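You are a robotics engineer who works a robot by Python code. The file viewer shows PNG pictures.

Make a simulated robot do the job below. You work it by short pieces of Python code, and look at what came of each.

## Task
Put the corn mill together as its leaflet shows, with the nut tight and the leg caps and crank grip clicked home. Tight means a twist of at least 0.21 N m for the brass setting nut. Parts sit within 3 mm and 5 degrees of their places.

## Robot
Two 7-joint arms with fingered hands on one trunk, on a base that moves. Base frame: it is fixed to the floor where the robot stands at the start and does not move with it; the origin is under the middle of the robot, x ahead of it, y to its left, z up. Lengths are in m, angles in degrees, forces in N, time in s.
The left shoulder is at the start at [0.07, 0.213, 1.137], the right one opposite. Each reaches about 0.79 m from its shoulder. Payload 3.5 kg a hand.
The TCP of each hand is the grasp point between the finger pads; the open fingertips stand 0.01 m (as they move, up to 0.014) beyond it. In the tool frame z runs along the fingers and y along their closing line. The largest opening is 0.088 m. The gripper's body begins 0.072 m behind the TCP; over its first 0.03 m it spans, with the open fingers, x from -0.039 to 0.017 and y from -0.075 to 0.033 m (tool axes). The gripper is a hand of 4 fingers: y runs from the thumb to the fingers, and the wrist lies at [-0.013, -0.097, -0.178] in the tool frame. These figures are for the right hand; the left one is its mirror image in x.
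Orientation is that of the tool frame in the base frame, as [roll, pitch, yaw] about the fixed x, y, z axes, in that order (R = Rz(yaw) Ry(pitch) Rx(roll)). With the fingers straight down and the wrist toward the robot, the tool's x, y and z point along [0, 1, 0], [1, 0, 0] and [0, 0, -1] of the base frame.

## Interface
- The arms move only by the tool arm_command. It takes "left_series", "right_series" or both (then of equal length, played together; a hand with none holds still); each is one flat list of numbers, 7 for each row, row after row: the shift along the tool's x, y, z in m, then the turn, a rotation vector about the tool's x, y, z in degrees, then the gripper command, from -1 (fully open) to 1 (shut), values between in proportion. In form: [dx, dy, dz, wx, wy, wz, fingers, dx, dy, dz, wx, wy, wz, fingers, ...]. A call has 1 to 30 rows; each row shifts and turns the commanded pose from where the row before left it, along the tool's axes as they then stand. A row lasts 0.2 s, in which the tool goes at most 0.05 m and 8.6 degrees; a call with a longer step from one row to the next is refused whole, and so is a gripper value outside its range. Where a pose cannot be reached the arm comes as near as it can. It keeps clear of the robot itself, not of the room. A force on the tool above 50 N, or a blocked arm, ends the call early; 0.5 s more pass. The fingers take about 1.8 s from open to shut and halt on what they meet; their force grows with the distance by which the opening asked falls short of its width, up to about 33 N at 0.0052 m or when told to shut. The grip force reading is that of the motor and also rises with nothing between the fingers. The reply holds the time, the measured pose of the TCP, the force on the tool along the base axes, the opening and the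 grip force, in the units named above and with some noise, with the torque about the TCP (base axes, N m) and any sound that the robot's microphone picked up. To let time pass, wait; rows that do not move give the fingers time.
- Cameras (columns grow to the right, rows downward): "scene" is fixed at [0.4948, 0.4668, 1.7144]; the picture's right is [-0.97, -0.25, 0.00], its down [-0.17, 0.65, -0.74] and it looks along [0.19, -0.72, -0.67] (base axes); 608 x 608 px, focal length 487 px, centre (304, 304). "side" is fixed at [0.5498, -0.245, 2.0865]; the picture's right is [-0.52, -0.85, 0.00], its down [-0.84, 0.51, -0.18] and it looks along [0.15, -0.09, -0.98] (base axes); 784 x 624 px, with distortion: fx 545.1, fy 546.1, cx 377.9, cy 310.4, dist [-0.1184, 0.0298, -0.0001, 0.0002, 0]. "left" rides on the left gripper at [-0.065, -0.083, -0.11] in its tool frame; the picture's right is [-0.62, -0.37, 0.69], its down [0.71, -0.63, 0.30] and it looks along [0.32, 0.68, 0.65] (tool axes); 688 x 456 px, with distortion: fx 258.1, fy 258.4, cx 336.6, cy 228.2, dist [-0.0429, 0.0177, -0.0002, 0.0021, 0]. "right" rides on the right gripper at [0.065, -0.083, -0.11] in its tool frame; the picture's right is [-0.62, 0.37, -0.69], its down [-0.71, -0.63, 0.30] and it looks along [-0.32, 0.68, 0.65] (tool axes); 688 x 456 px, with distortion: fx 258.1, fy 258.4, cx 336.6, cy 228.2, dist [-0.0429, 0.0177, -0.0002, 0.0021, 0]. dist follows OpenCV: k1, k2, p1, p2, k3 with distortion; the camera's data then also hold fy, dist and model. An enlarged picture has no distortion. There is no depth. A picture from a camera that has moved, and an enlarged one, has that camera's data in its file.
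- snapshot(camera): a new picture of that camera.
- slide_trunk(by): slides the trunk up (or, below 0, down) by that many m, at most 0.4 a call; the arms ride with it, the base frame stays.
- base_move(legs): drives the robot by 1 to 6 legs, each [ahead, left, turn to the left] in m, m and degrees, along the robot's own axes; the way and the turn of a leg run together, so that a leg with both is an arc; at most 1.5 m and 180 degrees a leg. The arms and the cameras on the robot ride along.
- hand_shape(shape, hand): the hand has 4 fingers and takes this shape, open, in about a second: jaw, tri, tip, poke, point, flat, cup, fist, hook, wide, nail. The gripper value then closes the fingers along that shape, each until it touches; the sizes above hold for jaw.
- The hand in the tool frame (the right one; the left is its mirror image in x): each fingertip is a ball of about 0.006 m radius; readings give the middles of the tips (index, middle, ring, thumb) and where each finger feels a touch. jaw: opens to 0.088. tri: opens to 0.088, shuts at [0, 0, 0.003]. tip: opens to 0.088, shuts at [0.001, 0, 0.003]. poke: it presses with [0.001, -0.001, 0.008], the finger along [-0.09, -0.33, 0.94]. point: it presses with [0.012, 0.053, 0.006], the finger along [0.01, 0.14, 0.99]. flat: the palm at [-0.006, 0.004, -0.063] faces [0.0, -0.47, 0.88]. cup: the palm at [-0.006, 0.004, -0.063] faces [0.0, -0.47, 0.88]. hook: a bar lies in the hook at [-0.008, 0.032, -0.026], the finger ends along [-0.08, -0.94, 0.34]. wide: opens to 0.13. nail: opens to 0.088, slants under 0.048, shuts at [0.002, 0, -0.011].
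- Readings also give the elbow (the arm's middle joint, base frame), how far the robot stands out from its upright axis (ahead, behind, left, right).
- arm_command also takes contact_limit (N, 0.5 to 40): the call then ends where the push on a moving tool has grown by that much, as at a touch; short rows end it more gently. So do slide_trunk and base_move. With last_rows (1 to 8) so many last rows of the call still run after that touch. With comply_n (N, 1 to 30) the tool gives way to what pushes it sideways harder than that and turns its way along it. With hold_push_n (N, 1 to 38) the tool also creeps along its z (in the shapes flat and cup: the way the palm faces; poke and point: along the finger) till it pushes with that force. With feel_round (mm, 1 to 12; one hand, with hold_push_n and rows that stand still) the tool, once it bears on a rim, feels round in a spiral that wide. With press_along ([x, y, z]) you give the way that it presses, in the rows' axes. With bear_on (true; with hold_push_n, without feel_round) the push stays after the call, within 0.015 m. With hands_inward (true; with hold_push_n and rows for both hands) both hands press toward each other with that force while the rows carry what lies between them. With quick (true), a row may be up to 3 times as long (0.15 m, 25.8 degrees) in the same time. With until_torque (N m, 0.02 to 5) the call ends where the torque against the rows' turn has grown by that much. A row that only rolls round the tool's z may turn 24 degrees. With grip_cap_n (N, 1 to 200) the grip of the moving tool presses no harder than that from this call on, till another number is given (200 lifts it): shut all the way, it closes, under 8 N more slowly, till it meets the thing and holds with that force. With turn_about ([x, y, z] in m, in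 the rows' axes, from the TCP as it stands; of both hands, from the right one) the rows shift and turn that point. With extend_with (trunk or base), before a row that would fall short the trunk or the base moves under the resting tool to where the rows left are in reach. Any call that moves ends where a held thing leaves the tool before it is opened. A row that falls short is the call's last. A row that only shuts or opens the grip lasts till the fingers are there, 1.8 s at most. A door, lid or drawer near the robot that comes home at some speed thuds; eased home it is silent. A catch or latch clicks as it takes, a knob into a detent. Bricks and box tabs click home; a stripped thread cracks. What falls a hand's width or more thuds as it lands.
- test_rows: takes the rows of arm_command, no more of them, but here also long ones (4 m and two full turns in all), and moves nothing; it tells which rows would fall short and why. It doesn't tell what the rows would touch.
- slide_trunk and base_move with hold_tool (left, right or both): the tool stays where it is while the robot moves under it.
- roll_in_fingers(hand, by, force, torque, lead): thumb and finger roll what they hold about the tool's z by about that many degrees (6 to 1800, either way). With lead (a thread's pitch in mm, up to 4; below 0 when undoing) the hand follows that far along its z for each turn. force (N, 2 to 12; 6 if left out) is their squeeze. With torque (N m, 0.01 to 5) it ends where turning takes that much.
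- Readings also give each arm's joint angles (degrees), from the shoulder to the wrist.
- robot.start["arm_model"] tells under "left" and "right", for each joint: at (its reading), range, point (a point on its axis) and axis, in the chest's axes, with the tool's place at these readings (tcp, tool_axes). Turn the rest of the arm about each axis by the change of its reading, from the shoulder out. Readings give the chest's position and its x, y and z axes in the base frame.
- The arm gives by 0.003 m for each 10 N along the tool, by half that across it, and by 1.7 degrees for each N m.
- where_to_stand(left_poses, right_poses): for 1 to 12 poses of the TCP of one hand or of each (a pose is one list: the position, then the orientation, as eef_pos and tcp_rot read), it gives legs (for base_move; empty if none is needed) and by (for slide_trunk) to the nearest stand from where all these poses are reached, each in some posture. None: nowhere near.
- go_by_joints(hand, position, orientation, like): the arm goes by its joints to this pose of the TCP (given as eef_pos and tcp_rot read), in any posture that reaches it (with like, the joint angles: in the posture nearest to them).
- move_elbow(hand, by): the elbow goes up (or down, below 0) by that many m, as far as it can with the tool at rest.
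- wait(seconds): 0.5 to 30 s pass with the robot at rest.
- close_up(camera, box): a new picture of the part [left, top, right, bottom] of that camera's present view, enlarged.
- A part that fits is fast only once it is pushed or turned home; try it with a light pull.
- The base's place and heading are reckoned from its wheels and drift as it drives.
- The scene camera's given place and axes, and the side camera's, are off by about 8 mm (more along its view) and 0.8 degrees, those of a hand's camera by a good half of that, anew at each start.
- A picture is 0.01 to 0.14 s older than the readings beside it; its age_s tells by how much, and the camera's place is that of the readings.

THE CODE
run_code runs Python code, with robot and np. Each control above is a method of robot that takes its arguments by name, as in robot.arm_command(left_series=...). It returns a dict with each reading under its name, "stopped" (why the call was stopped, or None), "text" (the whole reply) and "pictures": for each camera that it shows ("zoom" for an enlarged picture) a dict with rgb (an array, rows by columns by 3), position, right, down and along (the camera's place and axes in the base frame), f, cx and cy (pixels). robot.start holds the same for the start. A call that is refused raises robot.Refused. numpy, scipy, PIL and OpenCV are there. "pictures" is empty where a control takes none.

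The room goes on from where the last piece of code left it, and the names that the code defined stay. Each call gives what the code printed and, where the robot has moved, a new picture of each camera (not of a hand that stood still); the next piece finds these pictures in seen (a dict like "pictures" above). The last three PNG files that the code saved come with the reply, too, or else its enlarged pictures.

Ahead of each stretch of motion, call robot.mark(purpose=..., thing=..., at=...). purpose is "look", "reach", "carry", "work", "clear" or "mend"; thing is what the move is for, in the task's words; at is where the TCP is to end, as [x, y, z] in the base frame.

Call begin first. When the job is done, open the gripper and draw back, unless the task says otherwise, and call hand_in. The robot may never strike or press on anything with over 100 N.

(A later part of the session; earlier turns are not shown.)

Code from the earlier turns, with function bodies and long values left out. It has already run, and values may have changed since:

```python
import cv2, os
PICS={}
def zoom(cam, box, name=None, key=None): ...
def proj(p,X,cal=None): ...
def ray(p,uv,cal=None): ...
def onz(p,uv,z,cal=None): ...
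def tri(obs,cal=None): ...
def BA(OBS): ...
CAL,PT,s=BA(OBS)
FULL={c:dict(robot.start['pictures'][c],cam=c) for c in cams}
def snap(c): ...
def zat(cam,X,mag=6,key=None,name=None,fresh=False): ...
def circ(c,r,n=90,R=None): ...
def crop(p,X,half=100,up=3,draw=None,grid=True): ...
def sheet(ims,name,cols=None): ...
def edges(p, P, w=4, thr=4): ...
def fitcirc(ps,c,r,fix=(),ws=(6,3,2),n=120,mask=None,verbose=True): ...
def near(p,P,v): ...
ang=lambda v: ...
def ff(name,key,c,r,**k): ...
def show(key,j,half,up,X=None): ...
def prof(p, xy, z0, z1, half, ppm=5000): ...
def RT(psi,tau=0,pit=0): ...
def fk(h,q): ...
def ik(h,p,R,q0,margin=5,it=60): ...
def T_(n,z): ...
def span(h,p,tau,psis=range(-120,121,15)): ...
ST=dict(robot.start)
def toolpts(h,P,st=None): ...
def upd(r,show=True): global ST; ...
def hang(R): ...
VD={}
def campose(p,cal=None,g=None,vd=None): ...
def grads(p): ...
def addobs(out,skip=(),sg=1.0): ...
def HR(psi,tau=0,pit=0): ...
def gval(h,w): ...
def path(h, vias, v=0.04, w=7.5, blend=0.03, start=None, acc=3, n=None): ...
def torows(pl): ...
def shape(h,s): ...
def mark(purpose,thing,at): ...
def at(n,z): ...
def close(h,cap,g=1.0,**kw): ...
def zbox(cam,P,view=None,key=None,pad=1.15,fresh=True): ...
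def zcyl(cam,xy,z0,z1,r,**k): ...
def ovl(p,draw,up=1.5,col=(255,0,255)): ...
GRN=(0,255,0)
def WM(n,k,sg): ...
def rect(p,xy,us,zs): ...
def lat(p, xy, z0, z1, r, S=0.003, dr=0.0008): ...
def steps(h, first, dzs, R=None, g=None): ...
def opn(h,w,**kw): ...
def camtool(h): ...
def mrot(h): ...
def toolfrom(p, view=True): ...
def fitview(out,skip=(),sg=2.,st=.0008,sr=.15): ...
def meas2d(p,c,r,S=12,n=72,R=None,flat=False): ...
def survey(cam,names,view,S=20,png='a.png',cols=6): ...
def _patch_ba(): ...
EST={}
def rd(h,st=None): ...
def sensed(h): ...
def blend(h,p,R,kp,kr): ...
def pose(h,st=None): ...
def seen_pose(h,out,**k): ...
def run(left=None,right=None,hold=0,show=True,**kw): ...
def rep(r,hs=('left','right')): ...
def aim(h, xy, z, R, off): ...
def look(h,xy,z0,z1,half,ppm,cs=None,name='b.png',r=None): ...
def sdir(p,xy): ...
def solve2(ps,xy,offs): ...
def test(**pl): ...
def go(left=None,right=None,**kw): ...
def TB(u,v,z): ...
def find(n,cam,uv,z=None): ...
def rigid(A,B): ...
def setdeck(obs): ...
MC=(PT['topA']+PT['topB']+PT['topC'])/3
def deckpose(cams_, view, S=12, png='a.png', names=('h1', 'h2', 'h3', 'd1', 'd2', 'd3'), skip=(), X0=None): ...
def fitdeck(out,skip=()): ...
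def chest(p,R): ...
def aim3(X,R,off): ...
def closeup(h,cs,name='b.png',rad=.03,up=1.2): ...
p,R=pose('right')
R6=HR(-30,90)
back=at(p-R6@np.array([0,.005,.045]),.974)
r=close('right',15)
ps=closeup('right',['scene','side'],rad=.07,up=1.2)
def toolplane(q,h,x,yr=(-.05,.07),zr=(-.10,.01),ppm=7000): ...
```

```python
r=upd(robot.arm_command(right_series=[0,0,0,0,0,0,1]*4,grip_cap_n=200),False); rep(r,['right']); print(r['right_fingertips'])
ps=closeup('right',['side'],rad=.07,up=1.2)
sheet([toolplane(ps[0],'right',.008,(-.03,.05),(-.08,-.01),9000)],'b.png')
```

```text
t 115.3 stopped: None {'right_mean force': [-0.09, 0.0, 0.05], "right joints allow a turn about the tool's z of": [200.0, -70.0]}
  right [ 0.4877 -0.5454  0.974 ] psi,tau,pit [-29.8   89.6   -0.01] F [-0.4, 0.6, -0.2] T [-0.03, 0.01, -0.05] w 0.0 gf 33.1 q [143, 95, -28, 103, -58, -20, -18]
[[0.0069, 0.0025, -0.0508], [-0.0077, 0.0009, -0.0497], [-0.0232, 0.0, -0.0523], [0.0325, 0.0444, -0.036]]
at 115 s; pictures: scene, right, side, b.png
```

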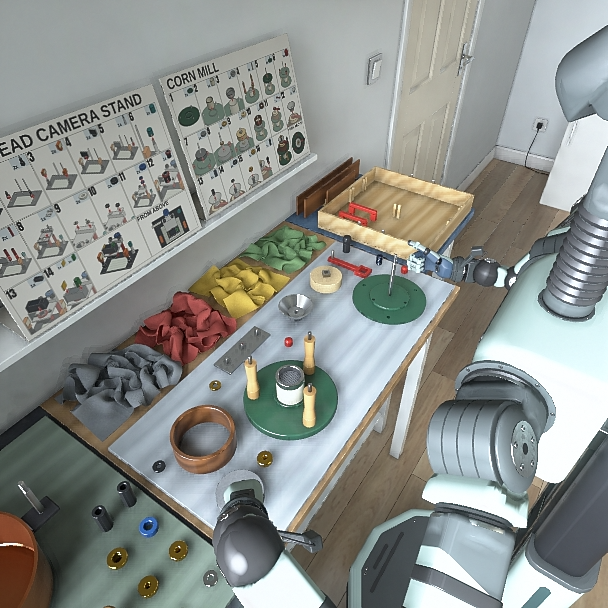

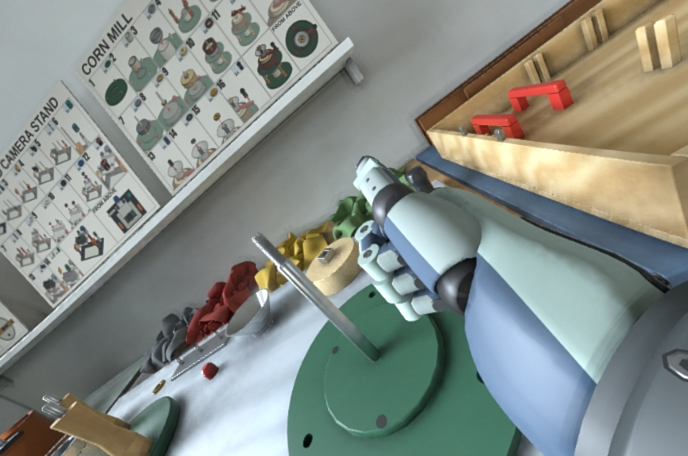

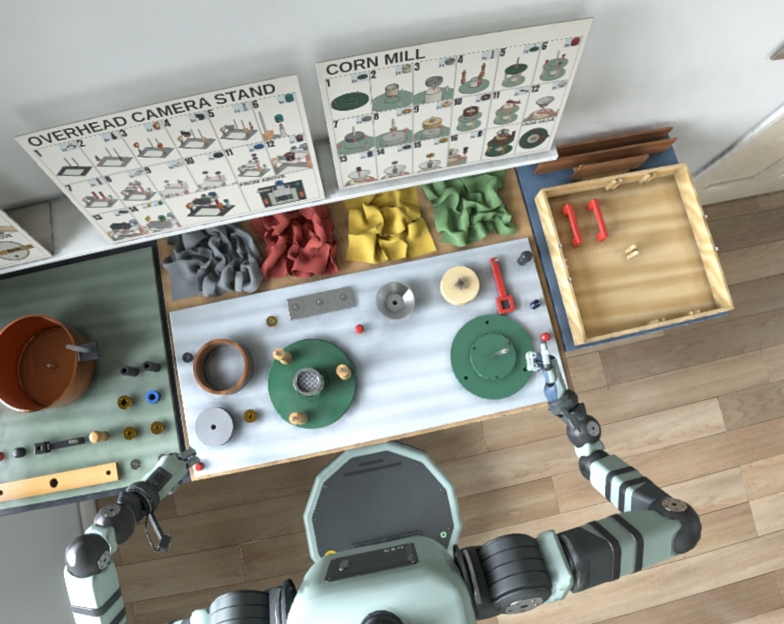

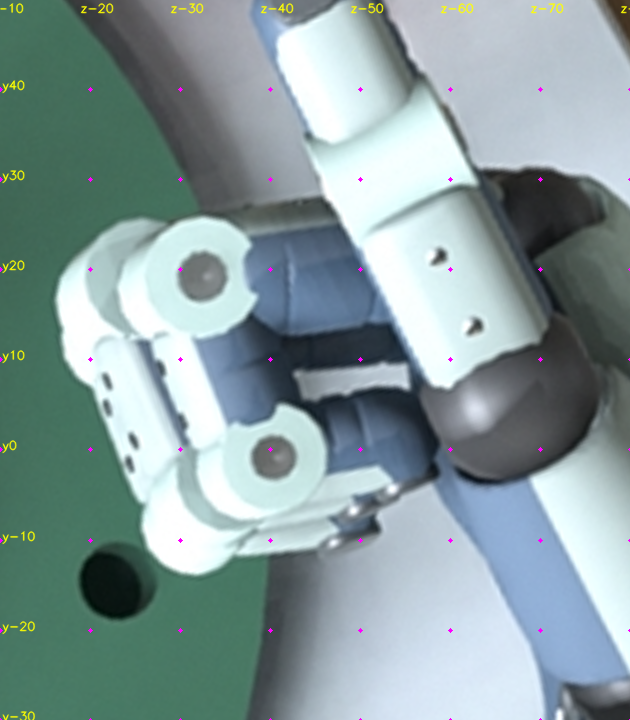

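```python
snap('side'); snap('right')
for n,uv in dict(h3=(307,440),h1=(372,294),d2=(335,350),d3=(381,421),d1=(415,311)).items(): PT[n]=find(n,'right',uv)
PT['h2']=PT['h1']+PT['h3']-2*(PT['h1']+PT['h3'])/2+onz(FULL['side'],(522,376),PT['h1'][2])
oS=survey('side',['h1','h2','h3','d1','d2','d3','topA','topC','cap2'],'side9',9,'b.png',10)
for n,(k,uv) in oS.items(): print(n,onz(PICS[k],uv,PT[n][2]),PT[n])
```

```text
h1 [ 0.5889 -0.5623  0.8808] [ 0.5851 -0.5633  0.8808]
h2 [ 0.4458 -0.56    0.8808] [ 0.4459 -0.5623  0.8808]
h3 [ 0.5095 -0.4528  0.8808] [ 0.5074 -0.4543  0.8808]
d1 [ 0.5224 -0.577   0.8872] [ 0.5187 -0.578   0.8872]
d2 [ 0.5558 -0.5029  0.8872] [ 0.5521 -0.5041  0.8872]
d3 [ 0.4746 -0.5112  0.8872] [ 0.4725 -0.5124  0.8872]
topA [ 0.7559 -0.1343  1.0077] [ 0.7558 -0.1342  1.0077]
topC [ 0.6588 -0.2287  1.0077] [ 0.659  -0.2288  1.0077]
cap2 [ 0.7286 -0.3073  0.8918] [ 0.7283 -0.3074  0.8918]
at 115 s; pictures: b.png
```

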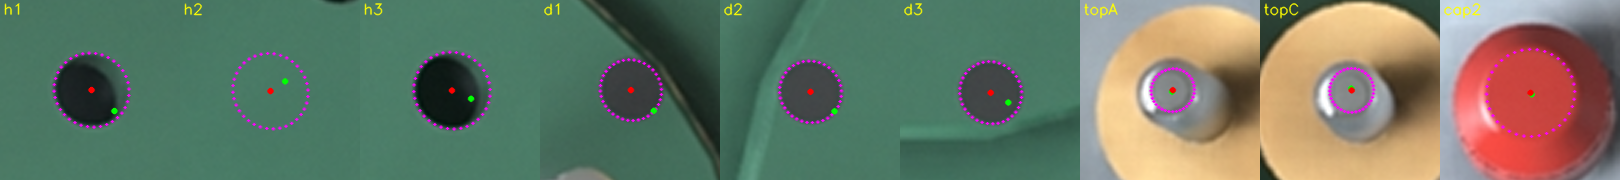

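```python
setdeck({n:onz(PICS[oS[n][0]],oS[n][1],PT[n][2]) for n in('h1','h3','d1','d2','d3')})
oR=survey('right',['h1','h3','d1','d2','d3','spin'],'right9',25,'a.png',11); seen_pose('right',oR)
R6=HR(-30,90)
gp=aim3(at('spin',.9985),R6,[0,.0135,-.047])
pre=aim3(at('spin',.9985),R6,[0,.006,-.036]); pre0=aim3(at('spin',.9985),R6,[0,.004,.012])
pl2=path('right',[(gp+[0,0,.145],None),(aim3(at(MC,1.145),HR(9,90),[0,.012,-.048]),HR(9,90)),(aim3(at(MC,1.113),HR(9,90),[0,.012,-.048]),None)],start=(gp,R6))
pl=path('right',[(pre0,R6,-1),(pre,None),(gp,None)],v=.012,blend=.008)
print(robot.test_rows(right_series=torows((pl[0][1::2]+pl2[0],pl[1])))['text'])
```

```text
deck [ 0.5176 -0.5304  1.0175] h1 at -24.11 [[-0.0, -0.0], [-0.0, 0.2], [0.0, -0.2], [-0.0, 0.1], [0.0, -0.0]]
right9 [-1.3 -0.4  0.3] [ 0.13 -0.18 -0.01] res [-0.3 -0.2 -0.8  0.4 20.3 -8.6 -0.4 -0.1 -0.3 -0.3  0.2  1.2]
  tool seen [ 0.4895 -0.5454  0.9745] cam [ 0.4886 -0.5461  0.973 ] read [ 0.4894 -0.5453  0.9738]
every row is in reach
right fingertips at the last pose, as now bent (base frame): [[0.669, -0.155, 1.12], [0.668, -0.153, 1.105], [0.667, -0.155, 1.09], [0.713, -0.148, 1.146]]
at 115 s; pictures: scene, side, a.png
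```

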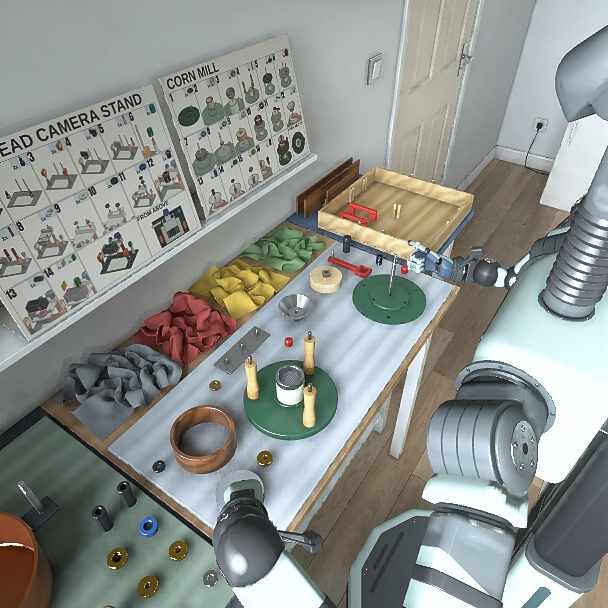

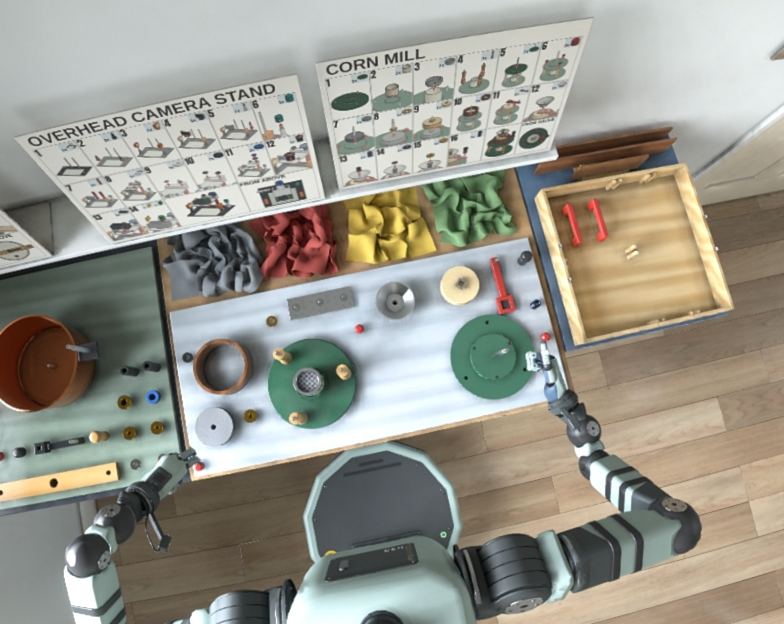

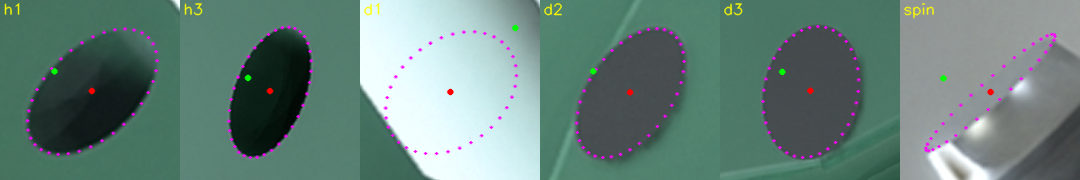

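```python
mark('reach','deck with spindle',gp)
pl=path('right',[(pre0,R6,-1)],v=.006,acc=2); pl=([(a,b,-1.) for a,b,c in pl[0]],pl[1])
r=go(right=pl,hold=1,show=False); print(r['right_fingertips'])
assert r['right_fingertips'][0][1]>.024
r=go(right=path('right',[(pre,None),(gp,None)],v=.012,blend=.006,acc=2),hold=1); print(r['right_fingertips'])
ps=closeup('right',['scene','side'],rad=.07,up=1.2)
sheet([crop(ps[0],PT['spin'],130,2.5,grid=False),toolplane(ps[1],'right',.008,(-.03,.06),(-.08,.0),7000)],'b.png')
```

```text
[[0.0065, 0.0268, -0.0129], [-0.0078, 0.0306, -0.0093], [-0.0241, 0.0258, -0.0123], [0.0427, 0.0406, -0.0352]]
t 118.9 stopped: None {"right joints allow a turn about the tool's z of": [260.0, -70.0]}
  right [ 0.546  -0.4908  0.9982] psi,tau,pit [-29.9  90.  179.7] F [0.2, -1.2, -0.3] T [0.0, -0.05, 0.01] w 0.0396 gf 0.0 q [152, 101, -25, 116, -42, -10, -30]
   sensed-cmd mm [ 0.3 -0.8 -0.8] deg [-0.14 -0.06  0.11] est [ 0.5448 -0.49    0.9983]
[[0.0065, 0.0268, -0.0129], [-0.0078, 0.0306, -0.0093], [-0.0241, 0.0258, -0.0123], [0.0427, 0.0406, -0.0352]]
at 119 s; pictures: scene, right, side, b.png
```

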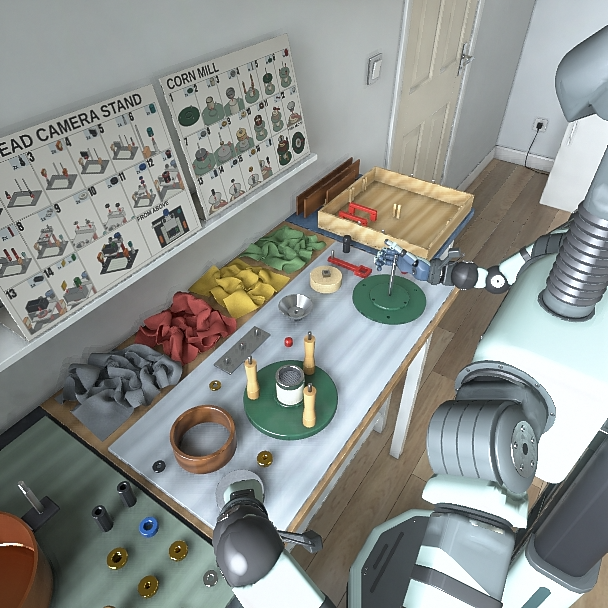

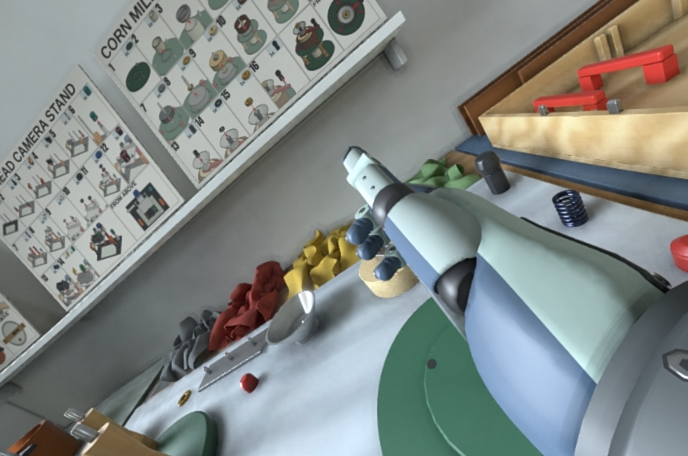

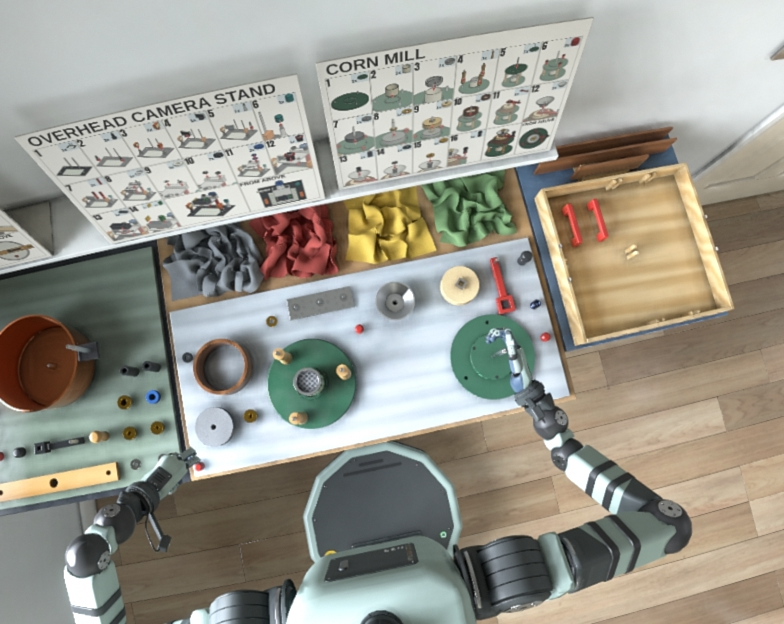

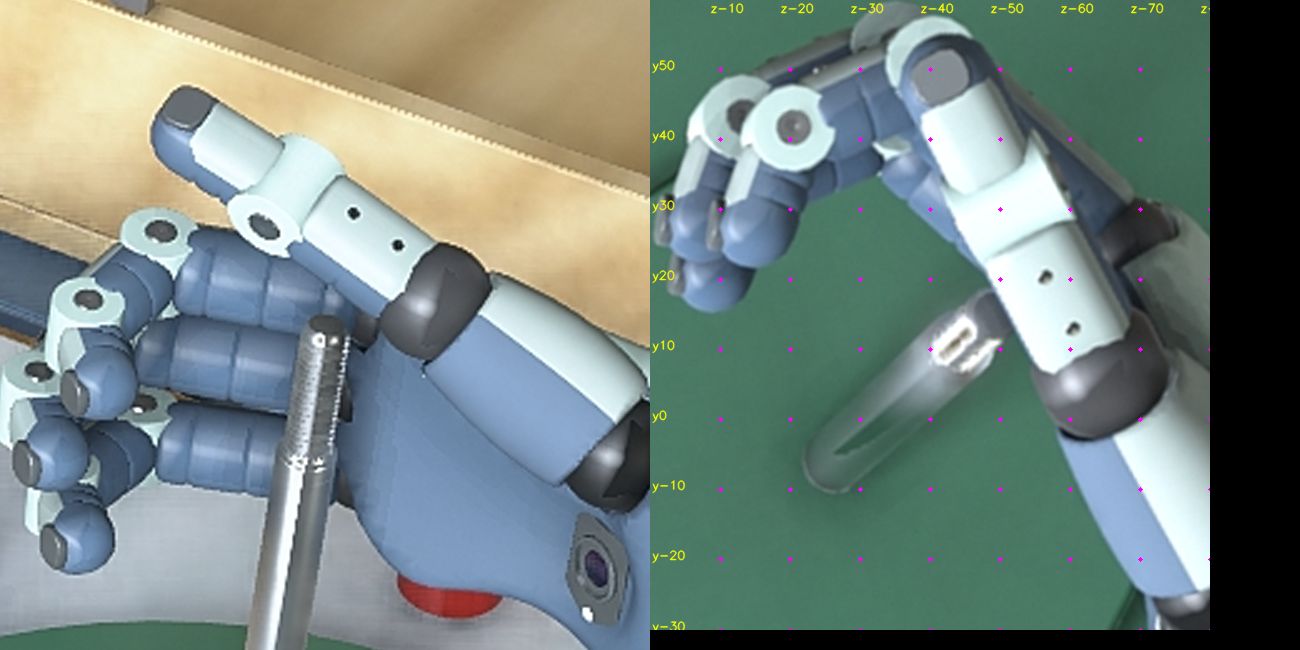

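```python
r=close('right',200)
r=upd(robot.arm_command(right_series=[0,0,0,0,0,0,1]*3),False); rep(r,['right']); print(r['right_fingertips'])
ps=closeup('right',['scene','side'],rad=.07,up=1.2)
sheet([crop(ps[0],PT['spin'],130,2.5,grid=False),toolplane(ps[1],'right',.008,(-.03,.06),(-.08,.0),7000)],'b.png')
```

```text
t 120.8 stopped: None {'right_mean force': [-0.1, -0.03, -0.16], "right joints allow a turn about the tool's z of": [260.0, -70.0]}
  right [ 0.5459 -0.4911  0.9982] psi,tau,pit [-29.8   89.91  -0.18] F [0.3, -0.4, 0.0] T [-0.01, -0.03, 0.0] w 0.0022 gf 32.5 q [152, 101, -25, 116, -42, -10, -30]
   tips [[0.006, 0.0017, -0.0444], [-0.0083, 0.0019, -0.0428], [-0.0226, 0.0003, -0.0454], [0.0375, 0.0432, -0.035]]
t 121.9 stopped: None {'right_mean force': [1.83, -0.9, 0.21], 'right_touch': [[0.0078, 0.0141, -0.0458], [-0.0082, 0.0142, -0.0449], [-0.0241, 0.015, -0.0463], None], "right joints allow a turn about the tool's z of": [260.0, -70.0]}
  right [ 0.5457 -0.4921  0.9987] psi,tau,pit [-29.6  90.   -0.3] F [4.4, -3.2, 0.3] T [-0.04, -0.02, 0.26] w 0.0 gf 32.6 q [152, 101, -25, 116, -42, -10, -30]
[[0.0073, 0.0006, -0.0515], [-0.008, 0.0, -0.0517], [-0.0228, 0.0004, -0.0521], [0.0311, 0.0449, -0.0372]]
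at 122 s; pictures: scene, right, side, b.png
```

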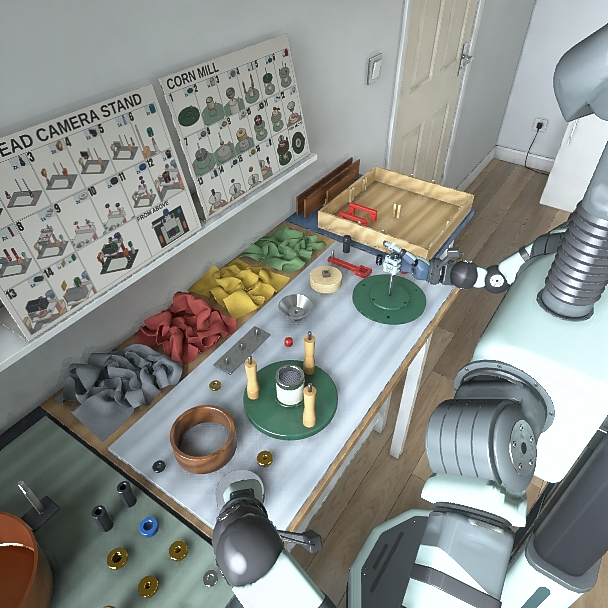

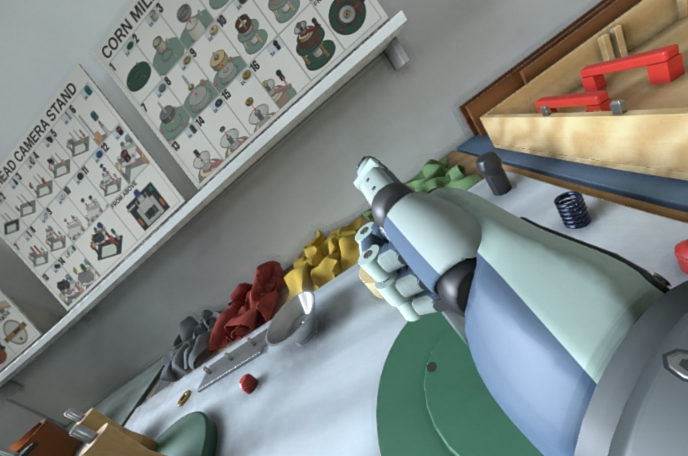

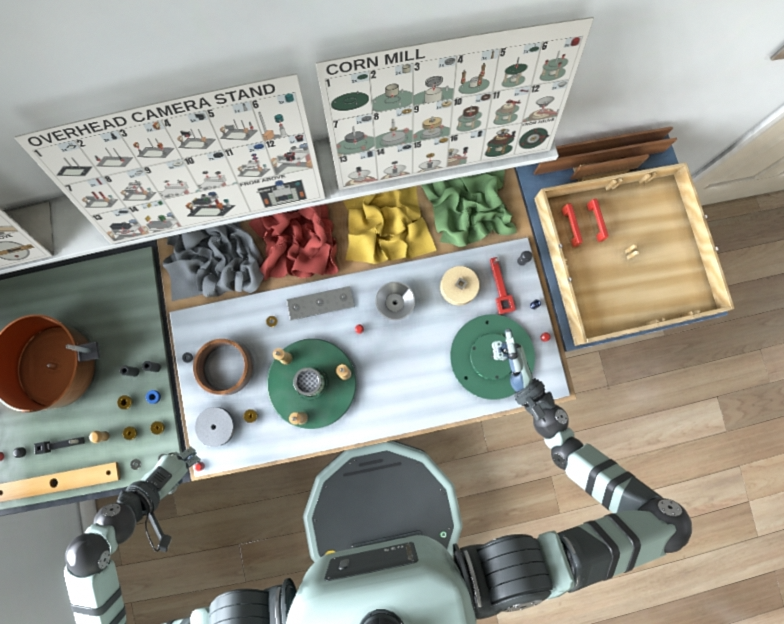

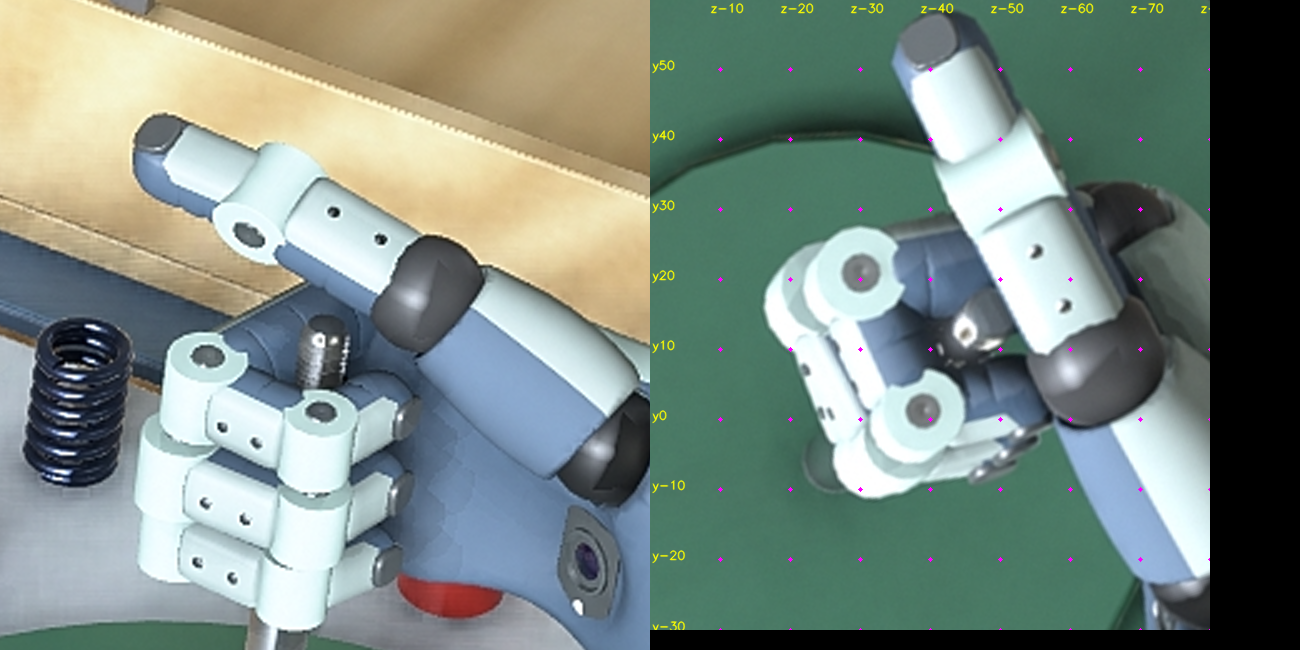

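```python
p,R=pose('right'); DECKZ=p[2]
mark('carry','deck with spindle',at(MC,p[2]+.116))
r=go(right=path('right',[(p+R@np.array([0,.002,0])+[0,0,.012],None)],v=.005,acc=2),hold=4); print(r['right_fingertips'])
ps=closeup('right',['scene','side'],rad=.07,up=1.2)
sheet([crop(ps[0],PT['spin'],130,2.5,grid=False),toolplane(ps[1],'right',.008,(-.03,.06),(-.08,.0),7000)],'b.png')
```

```text
t 123.8 stopped: None {'right_mean force': [4.06, -1.93, -1.24], 'right_touch': [[0.0062, 0.0028, -0.0494], None, [-0.0235, 0.0102, -0.0463], None], "right joints allow a turn about the tool's z of": [250.0, -70.0]}
  right [ 0.5465 -0.4927  1.0103] psi,tau,pit [-29.7   89.74 179.57] F [4.0, -1.8, -1.5] T [-0.06, -0.18, 0.2] w 0.0 gf 33.0 q [150, 98, -24, 117, -44, -9, -29]
   sensed-cmd mm [ 0.6 -0.6 -0.1] deg [-0.09 -0.36  0.23] est [ 0.5463 -0.4917  1.0102]
[[0.0076, 0.0002, -0.0551], [-0.0072, -0.0017, -0.0578], [-0.0226, -0.0033, -0.0578], [0.0311, 0.0449, -0.0372]]
at 124 s; pictures: scene, right, side, b.png
```

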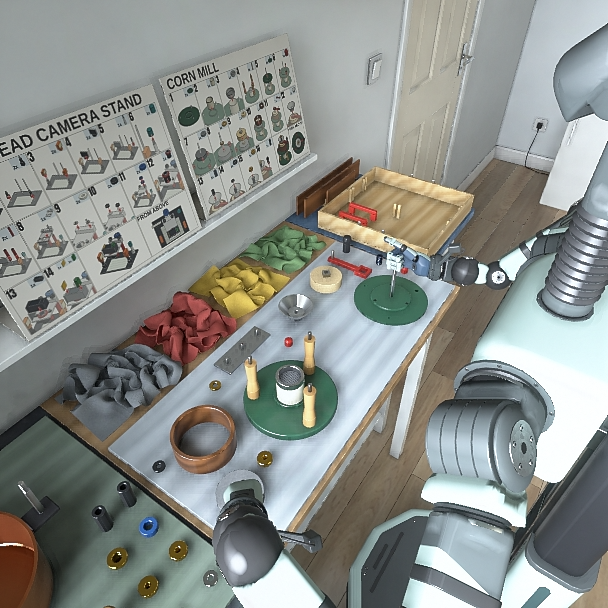

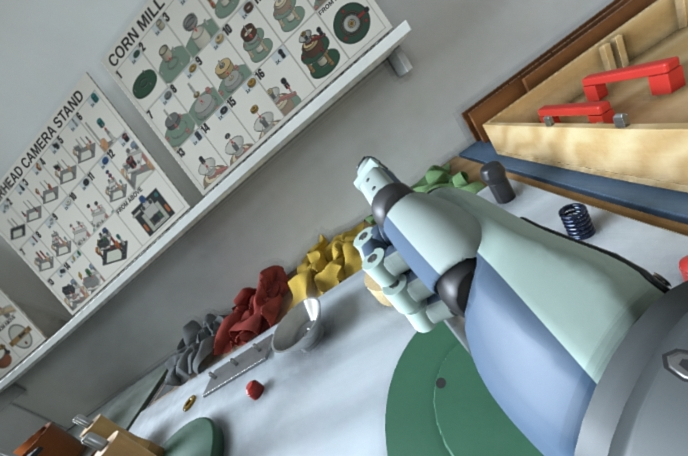

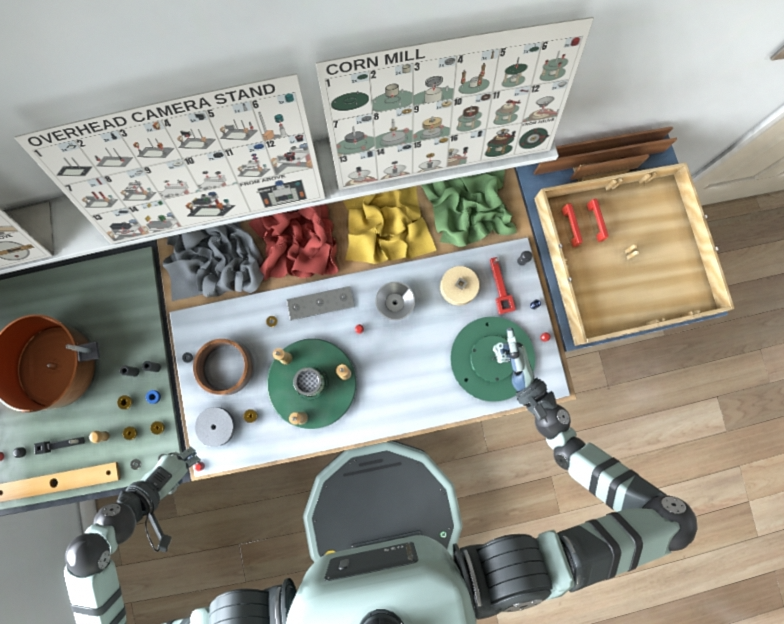

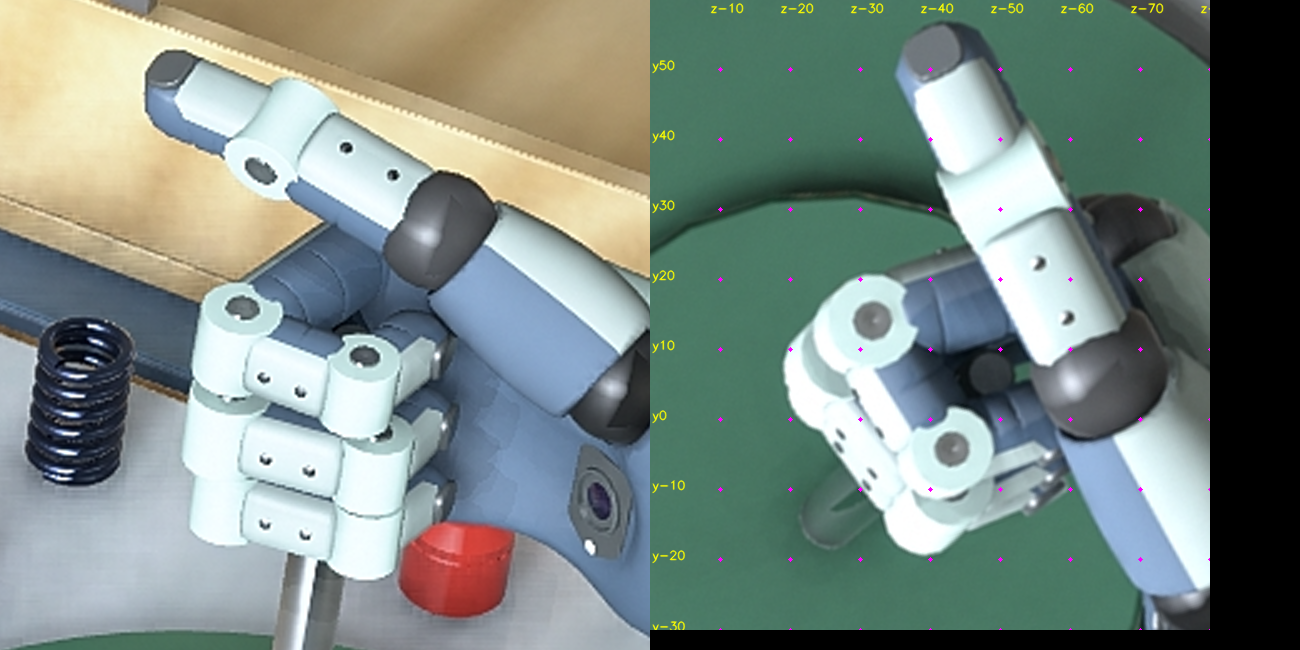

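```python
p,R=pose('right')
mark('mend','deck with spindle',at(p-R@np.array([0,0,.06]),.97))
b=R@np.array([0,-.0055,0])
r=go(right=steps('right',[p+b*.5,p+b],[],g=-1.),hold=7,show=False); print(r['right_fingertips'],r['right_wrist_force'])
snap('side')
oS=survey('side',['h3','d2','d3','h1'],'side10',22,'b.png',10)
for n,(k,uv) in oS.items(): print(n,onz(PICS[k],uv,PT[n][2]),PT[n])
```

```text
[[0.0076, 0.027, -0.0143], [-0.0076, 0.0308, -0.0077], [-0.0231, 0.0259, -0.0123], [0.0423, 0.0404, -0.0349]] [0.9, 0.2, 0.4]
h3 [ 0.5044 -0.4502  0.8808] [ 0.5095 -0.4527  0.8808]
d2 [ 0.5507 -0.5003  0.8872] [ 0.5557 -0.5028  0.8872]
d3 [ 0.4696 -0.5087  0.8872] [ 0.4746 -0.5112  0.8872]
h1 [ 0.584  -0.5596  0.8808] [ 0.5889 -0.5623  0.8808]
at 126 s; pictures: scene, right, side, b.png
```

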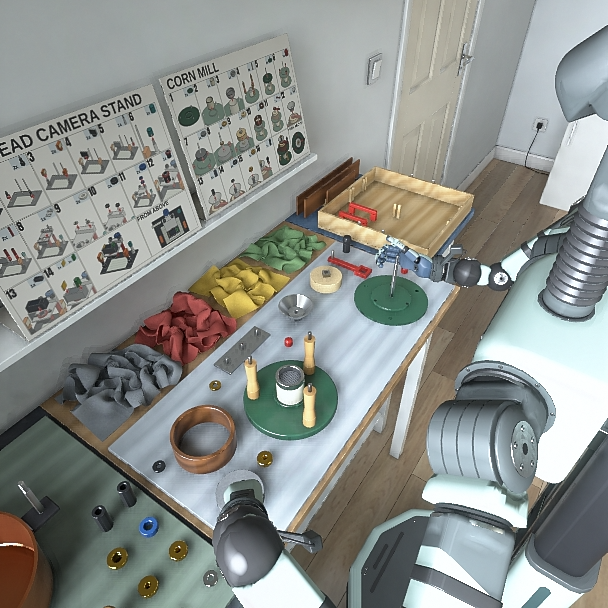

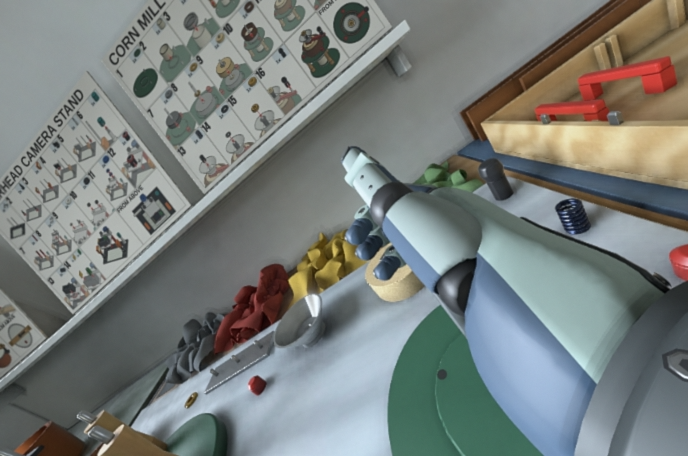

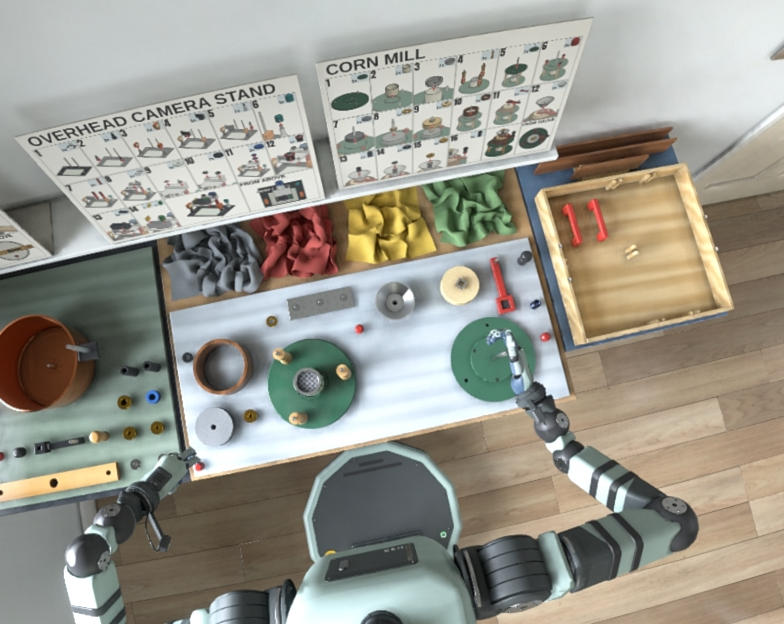

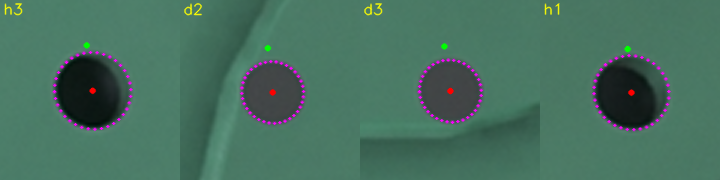

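```python
setdeck({n:onz(PICS[oS[n][0]],oS[n][1],PT[n][2]) for n in oS})
p,R=pose('right'); print(R.T@(at('spin',p[2])-p))
a1=aim3(at('spin',p[2]),R6,[0,.004,-.025]); a2=aim3(at('spin',.97),R6,[0,0,.014])
r=go(right=path('right',[(a1,R6),(a2,None)],v=.016,blend=.006,acc=2))
shape('right','tri')
oR=survey('right',['h3','d2','d3','spin'],'right10',30,'a.png',11); seen_pose('right',oR)
p,R=pose('right'); print(R.T@(at('spin',p[2])-p))
```

```text
deck [ 0.5126 -0.5279  1.0175] h1 at -24.0 [[-0.0, 0.0], [-0.0, 0.0], [0.0, -0.0], [0.0, -0.1]]
[ 0.      0.0114 -0.0494]
t 127.6 stopped: None {"right joints allow a turn about the tool's z of": [280.0, -70.0]}
  right [ 0.4995 -0.539   0.9694] psi,tau,pit [-30.    89.89 179.72] F [-0.2, -0.5, -0.4] T [-0.01, 0.02, -0.01] w 0.04 gf 0.1 q [145, 100, -26, 104, -52, -20, -22]
   sensed-cmd mm [-2.2 -1.4 -1.4] deg [-0.1  -0.19  0.09] est [ 0.5013 -0.5374  0.9696]
right tri 0.0832 [[0.0068, 0.0487, 0.0018], [-0.0064, 0.0488, 0.0035], [-0.0212, -0.006, -0.0428], [0.0067, -0.0457, 0.0021]] None
right10 [-2.6 -1.4  0.2] [ 0.11 -0.03 -0.54] res [ 0.1 -0.3  0.8  1.2  0.  -0.5 -1.2 -0. ]
  tool seen [ 0.5018 -0.5367  0.9718] cam [ 0.5005 -0.5374  0.9692] read [ 0.5013 -0.5374  0.9696]
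[0.     0.0003 0.0141]
at 128 s; pictures: scene, right, side, a.png
```

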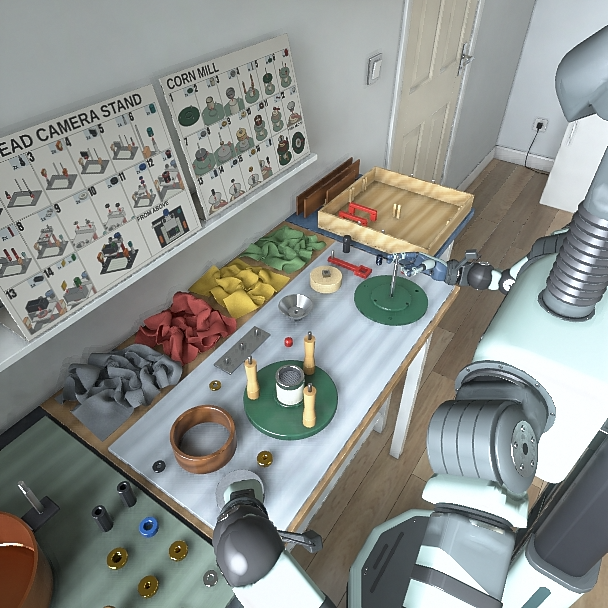

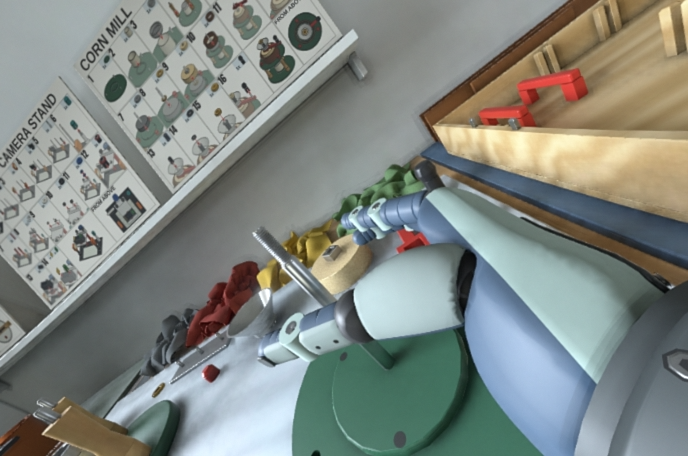

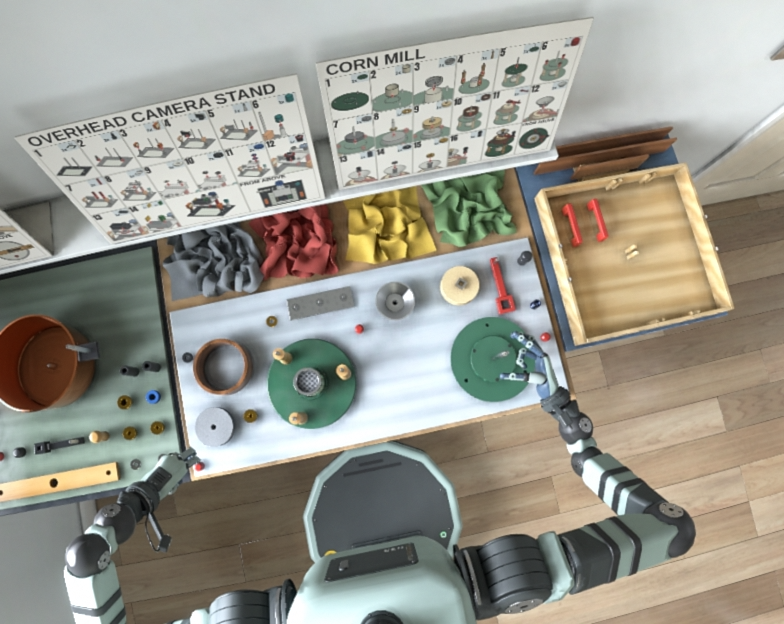

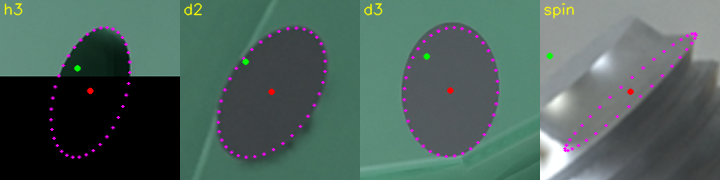

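```python
VD.pop('right10'); EST['right']=(np.array([.5013,-.5374,.9696]),EST['right'][1])
seen_pose('right',{k:v for k,v in oR.items() if k!='spin'})
gp=aim3(at('spin',.969),R6,[0,0,.0024])
mark('reach','deck with spindle',gp)
r=go(right=path('right',[(gp,R6,gval('right',.026))],v=.004,acc=2),hold=2); print(r['right_fingertips'])
oR=survey('right',['h3','d2','d3'],'right11',30,None,11); seen_pose('right',oR)
p,R=pose('right'); print(R.T@(at('spin',p[2])-p))
ps=closeup('right',['side'],rad=.03,up=1.2)
im=toolplane(ps[0],'right',.007,(-.035,.035),(-.04,.03),11000)
sheet([im],'b.png')
```

```text
right10 [-1.  -0.9  1.4] [ 0.03 -0.14 -0.03] res [ 0.1  0.8  0.1  0.1 -0.3 -1.1]
  tool seen [ 0.5024 -0.5372  0.9703] cam [ 0.5005 -0.5374  0.9692] read [ 0.5013 -0.5374  0.9696]
t 130.2 stopped: None {'right_mean force': [-0.16, 0.17, -0.29], "right joints allow a turn about the tool's z of": [280.0, -70.0]}
  right [ 0.509  -0.5287  0.9694] psi,tau,pit [ -30.3    89.94 -179.92] F [-0.1, 0.1, -0.9] T [-0.01, 0.01, 0.02] w 0.0266 gf 0.0 q [146, 101, -26, 106, -49, -19, -24]
   sensed-cmd mm [-1.   0.6 -0.6] deg [ 0.18  0.08 -0.28] est [ 0.5105 -0.5292  0.9688]
[[0.0073, 0.0176, 0.0027], [-0.007, 0.0183, 0.003], [-0.0211, -0.0061, -0.0472], [-0.0001, -0.0176, 0.002]]
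h3 not in view
right11 [-0.8 -0.8  0. ] [ 0.09 -0.14  0.03] res [-0.8 -0.4  0.2  0.1]
  tool seen [ 0.5112 -0.5288  0.9688] cam [ 0.5106 -0.529   0.9674] read [ 0.5105 -0.5292  0.9688]
[-0.      0.0002  0.0019]
at 130 s; pictures: scene, right, side, b.png
```

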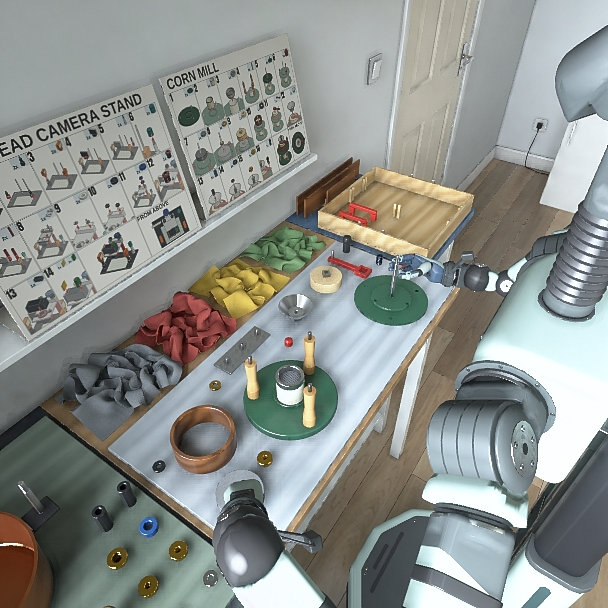

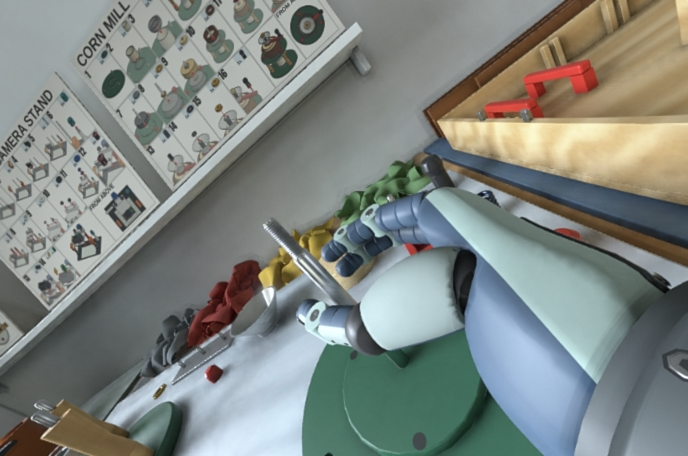

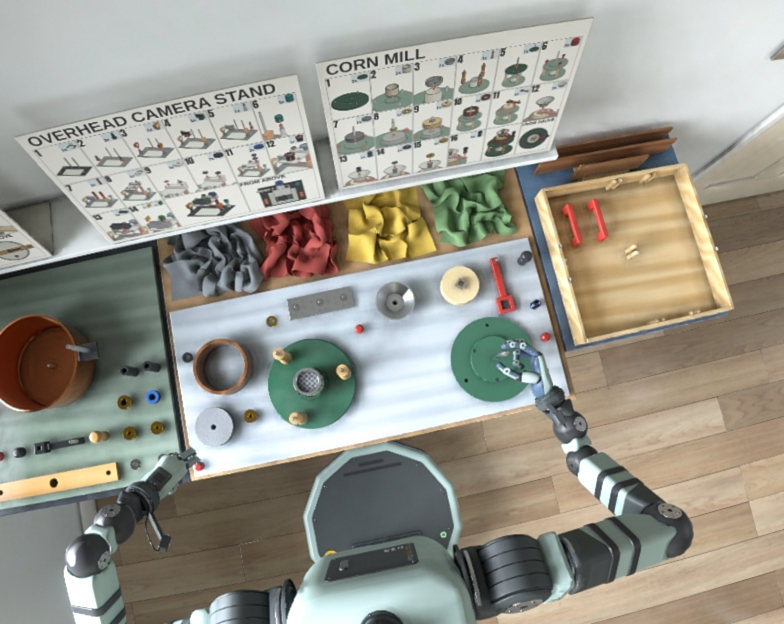

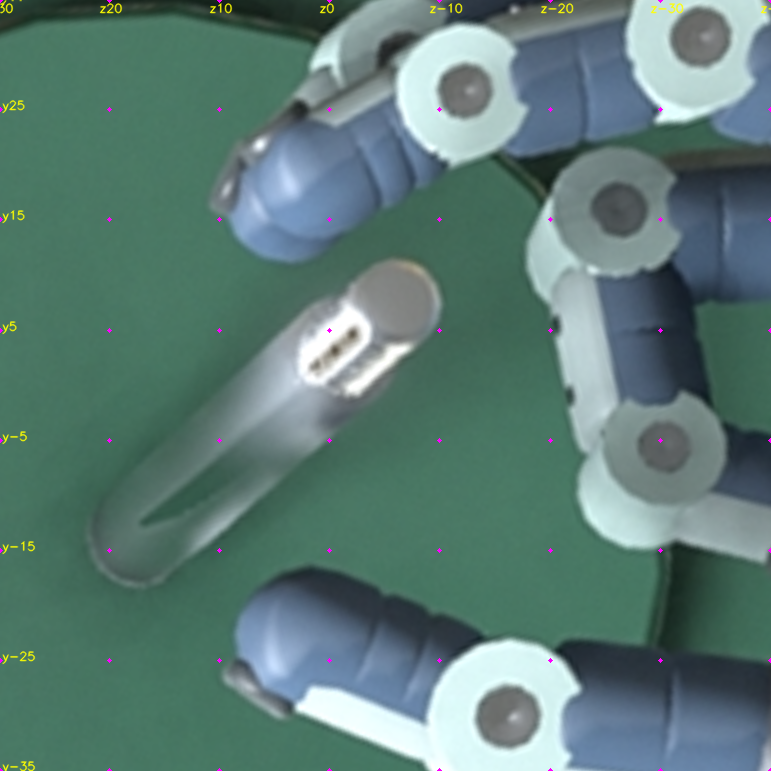

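```python
r=close('right',28)
ps=closeup('right',['side'],rad=.03,up=1.2)
sheet([toolplane(ps[0],'right',.007,(-.035,.035),(-.04,.03),9000)],'b.png')
```

```text
t 131.9 stopped: None {'right_mean force': [0.2, -1.01, 0.31], "right joints allow a turn about the tool's z of": [280.0, -70.0]}
  right [ 0.5063 -0.5314  0.9684] psi,tau,pit [ -30.3    89.94 -179.92] F [-1.4, -2.4, 0.3] T [0.01, -0.02, -0.04] w 0.0039 gf 26.4 q [146, 101, -26, 106, -49, -19, -24]
   tips [[0.007, 0.0035, 0.0012], [-0.0072, 0.002, 0.0], [-0.0217, -0.0053, -0.0511], [-0.0003, 0.0024, -0.002]]
at 132 s; pictures: scene, right, side, b.png
```

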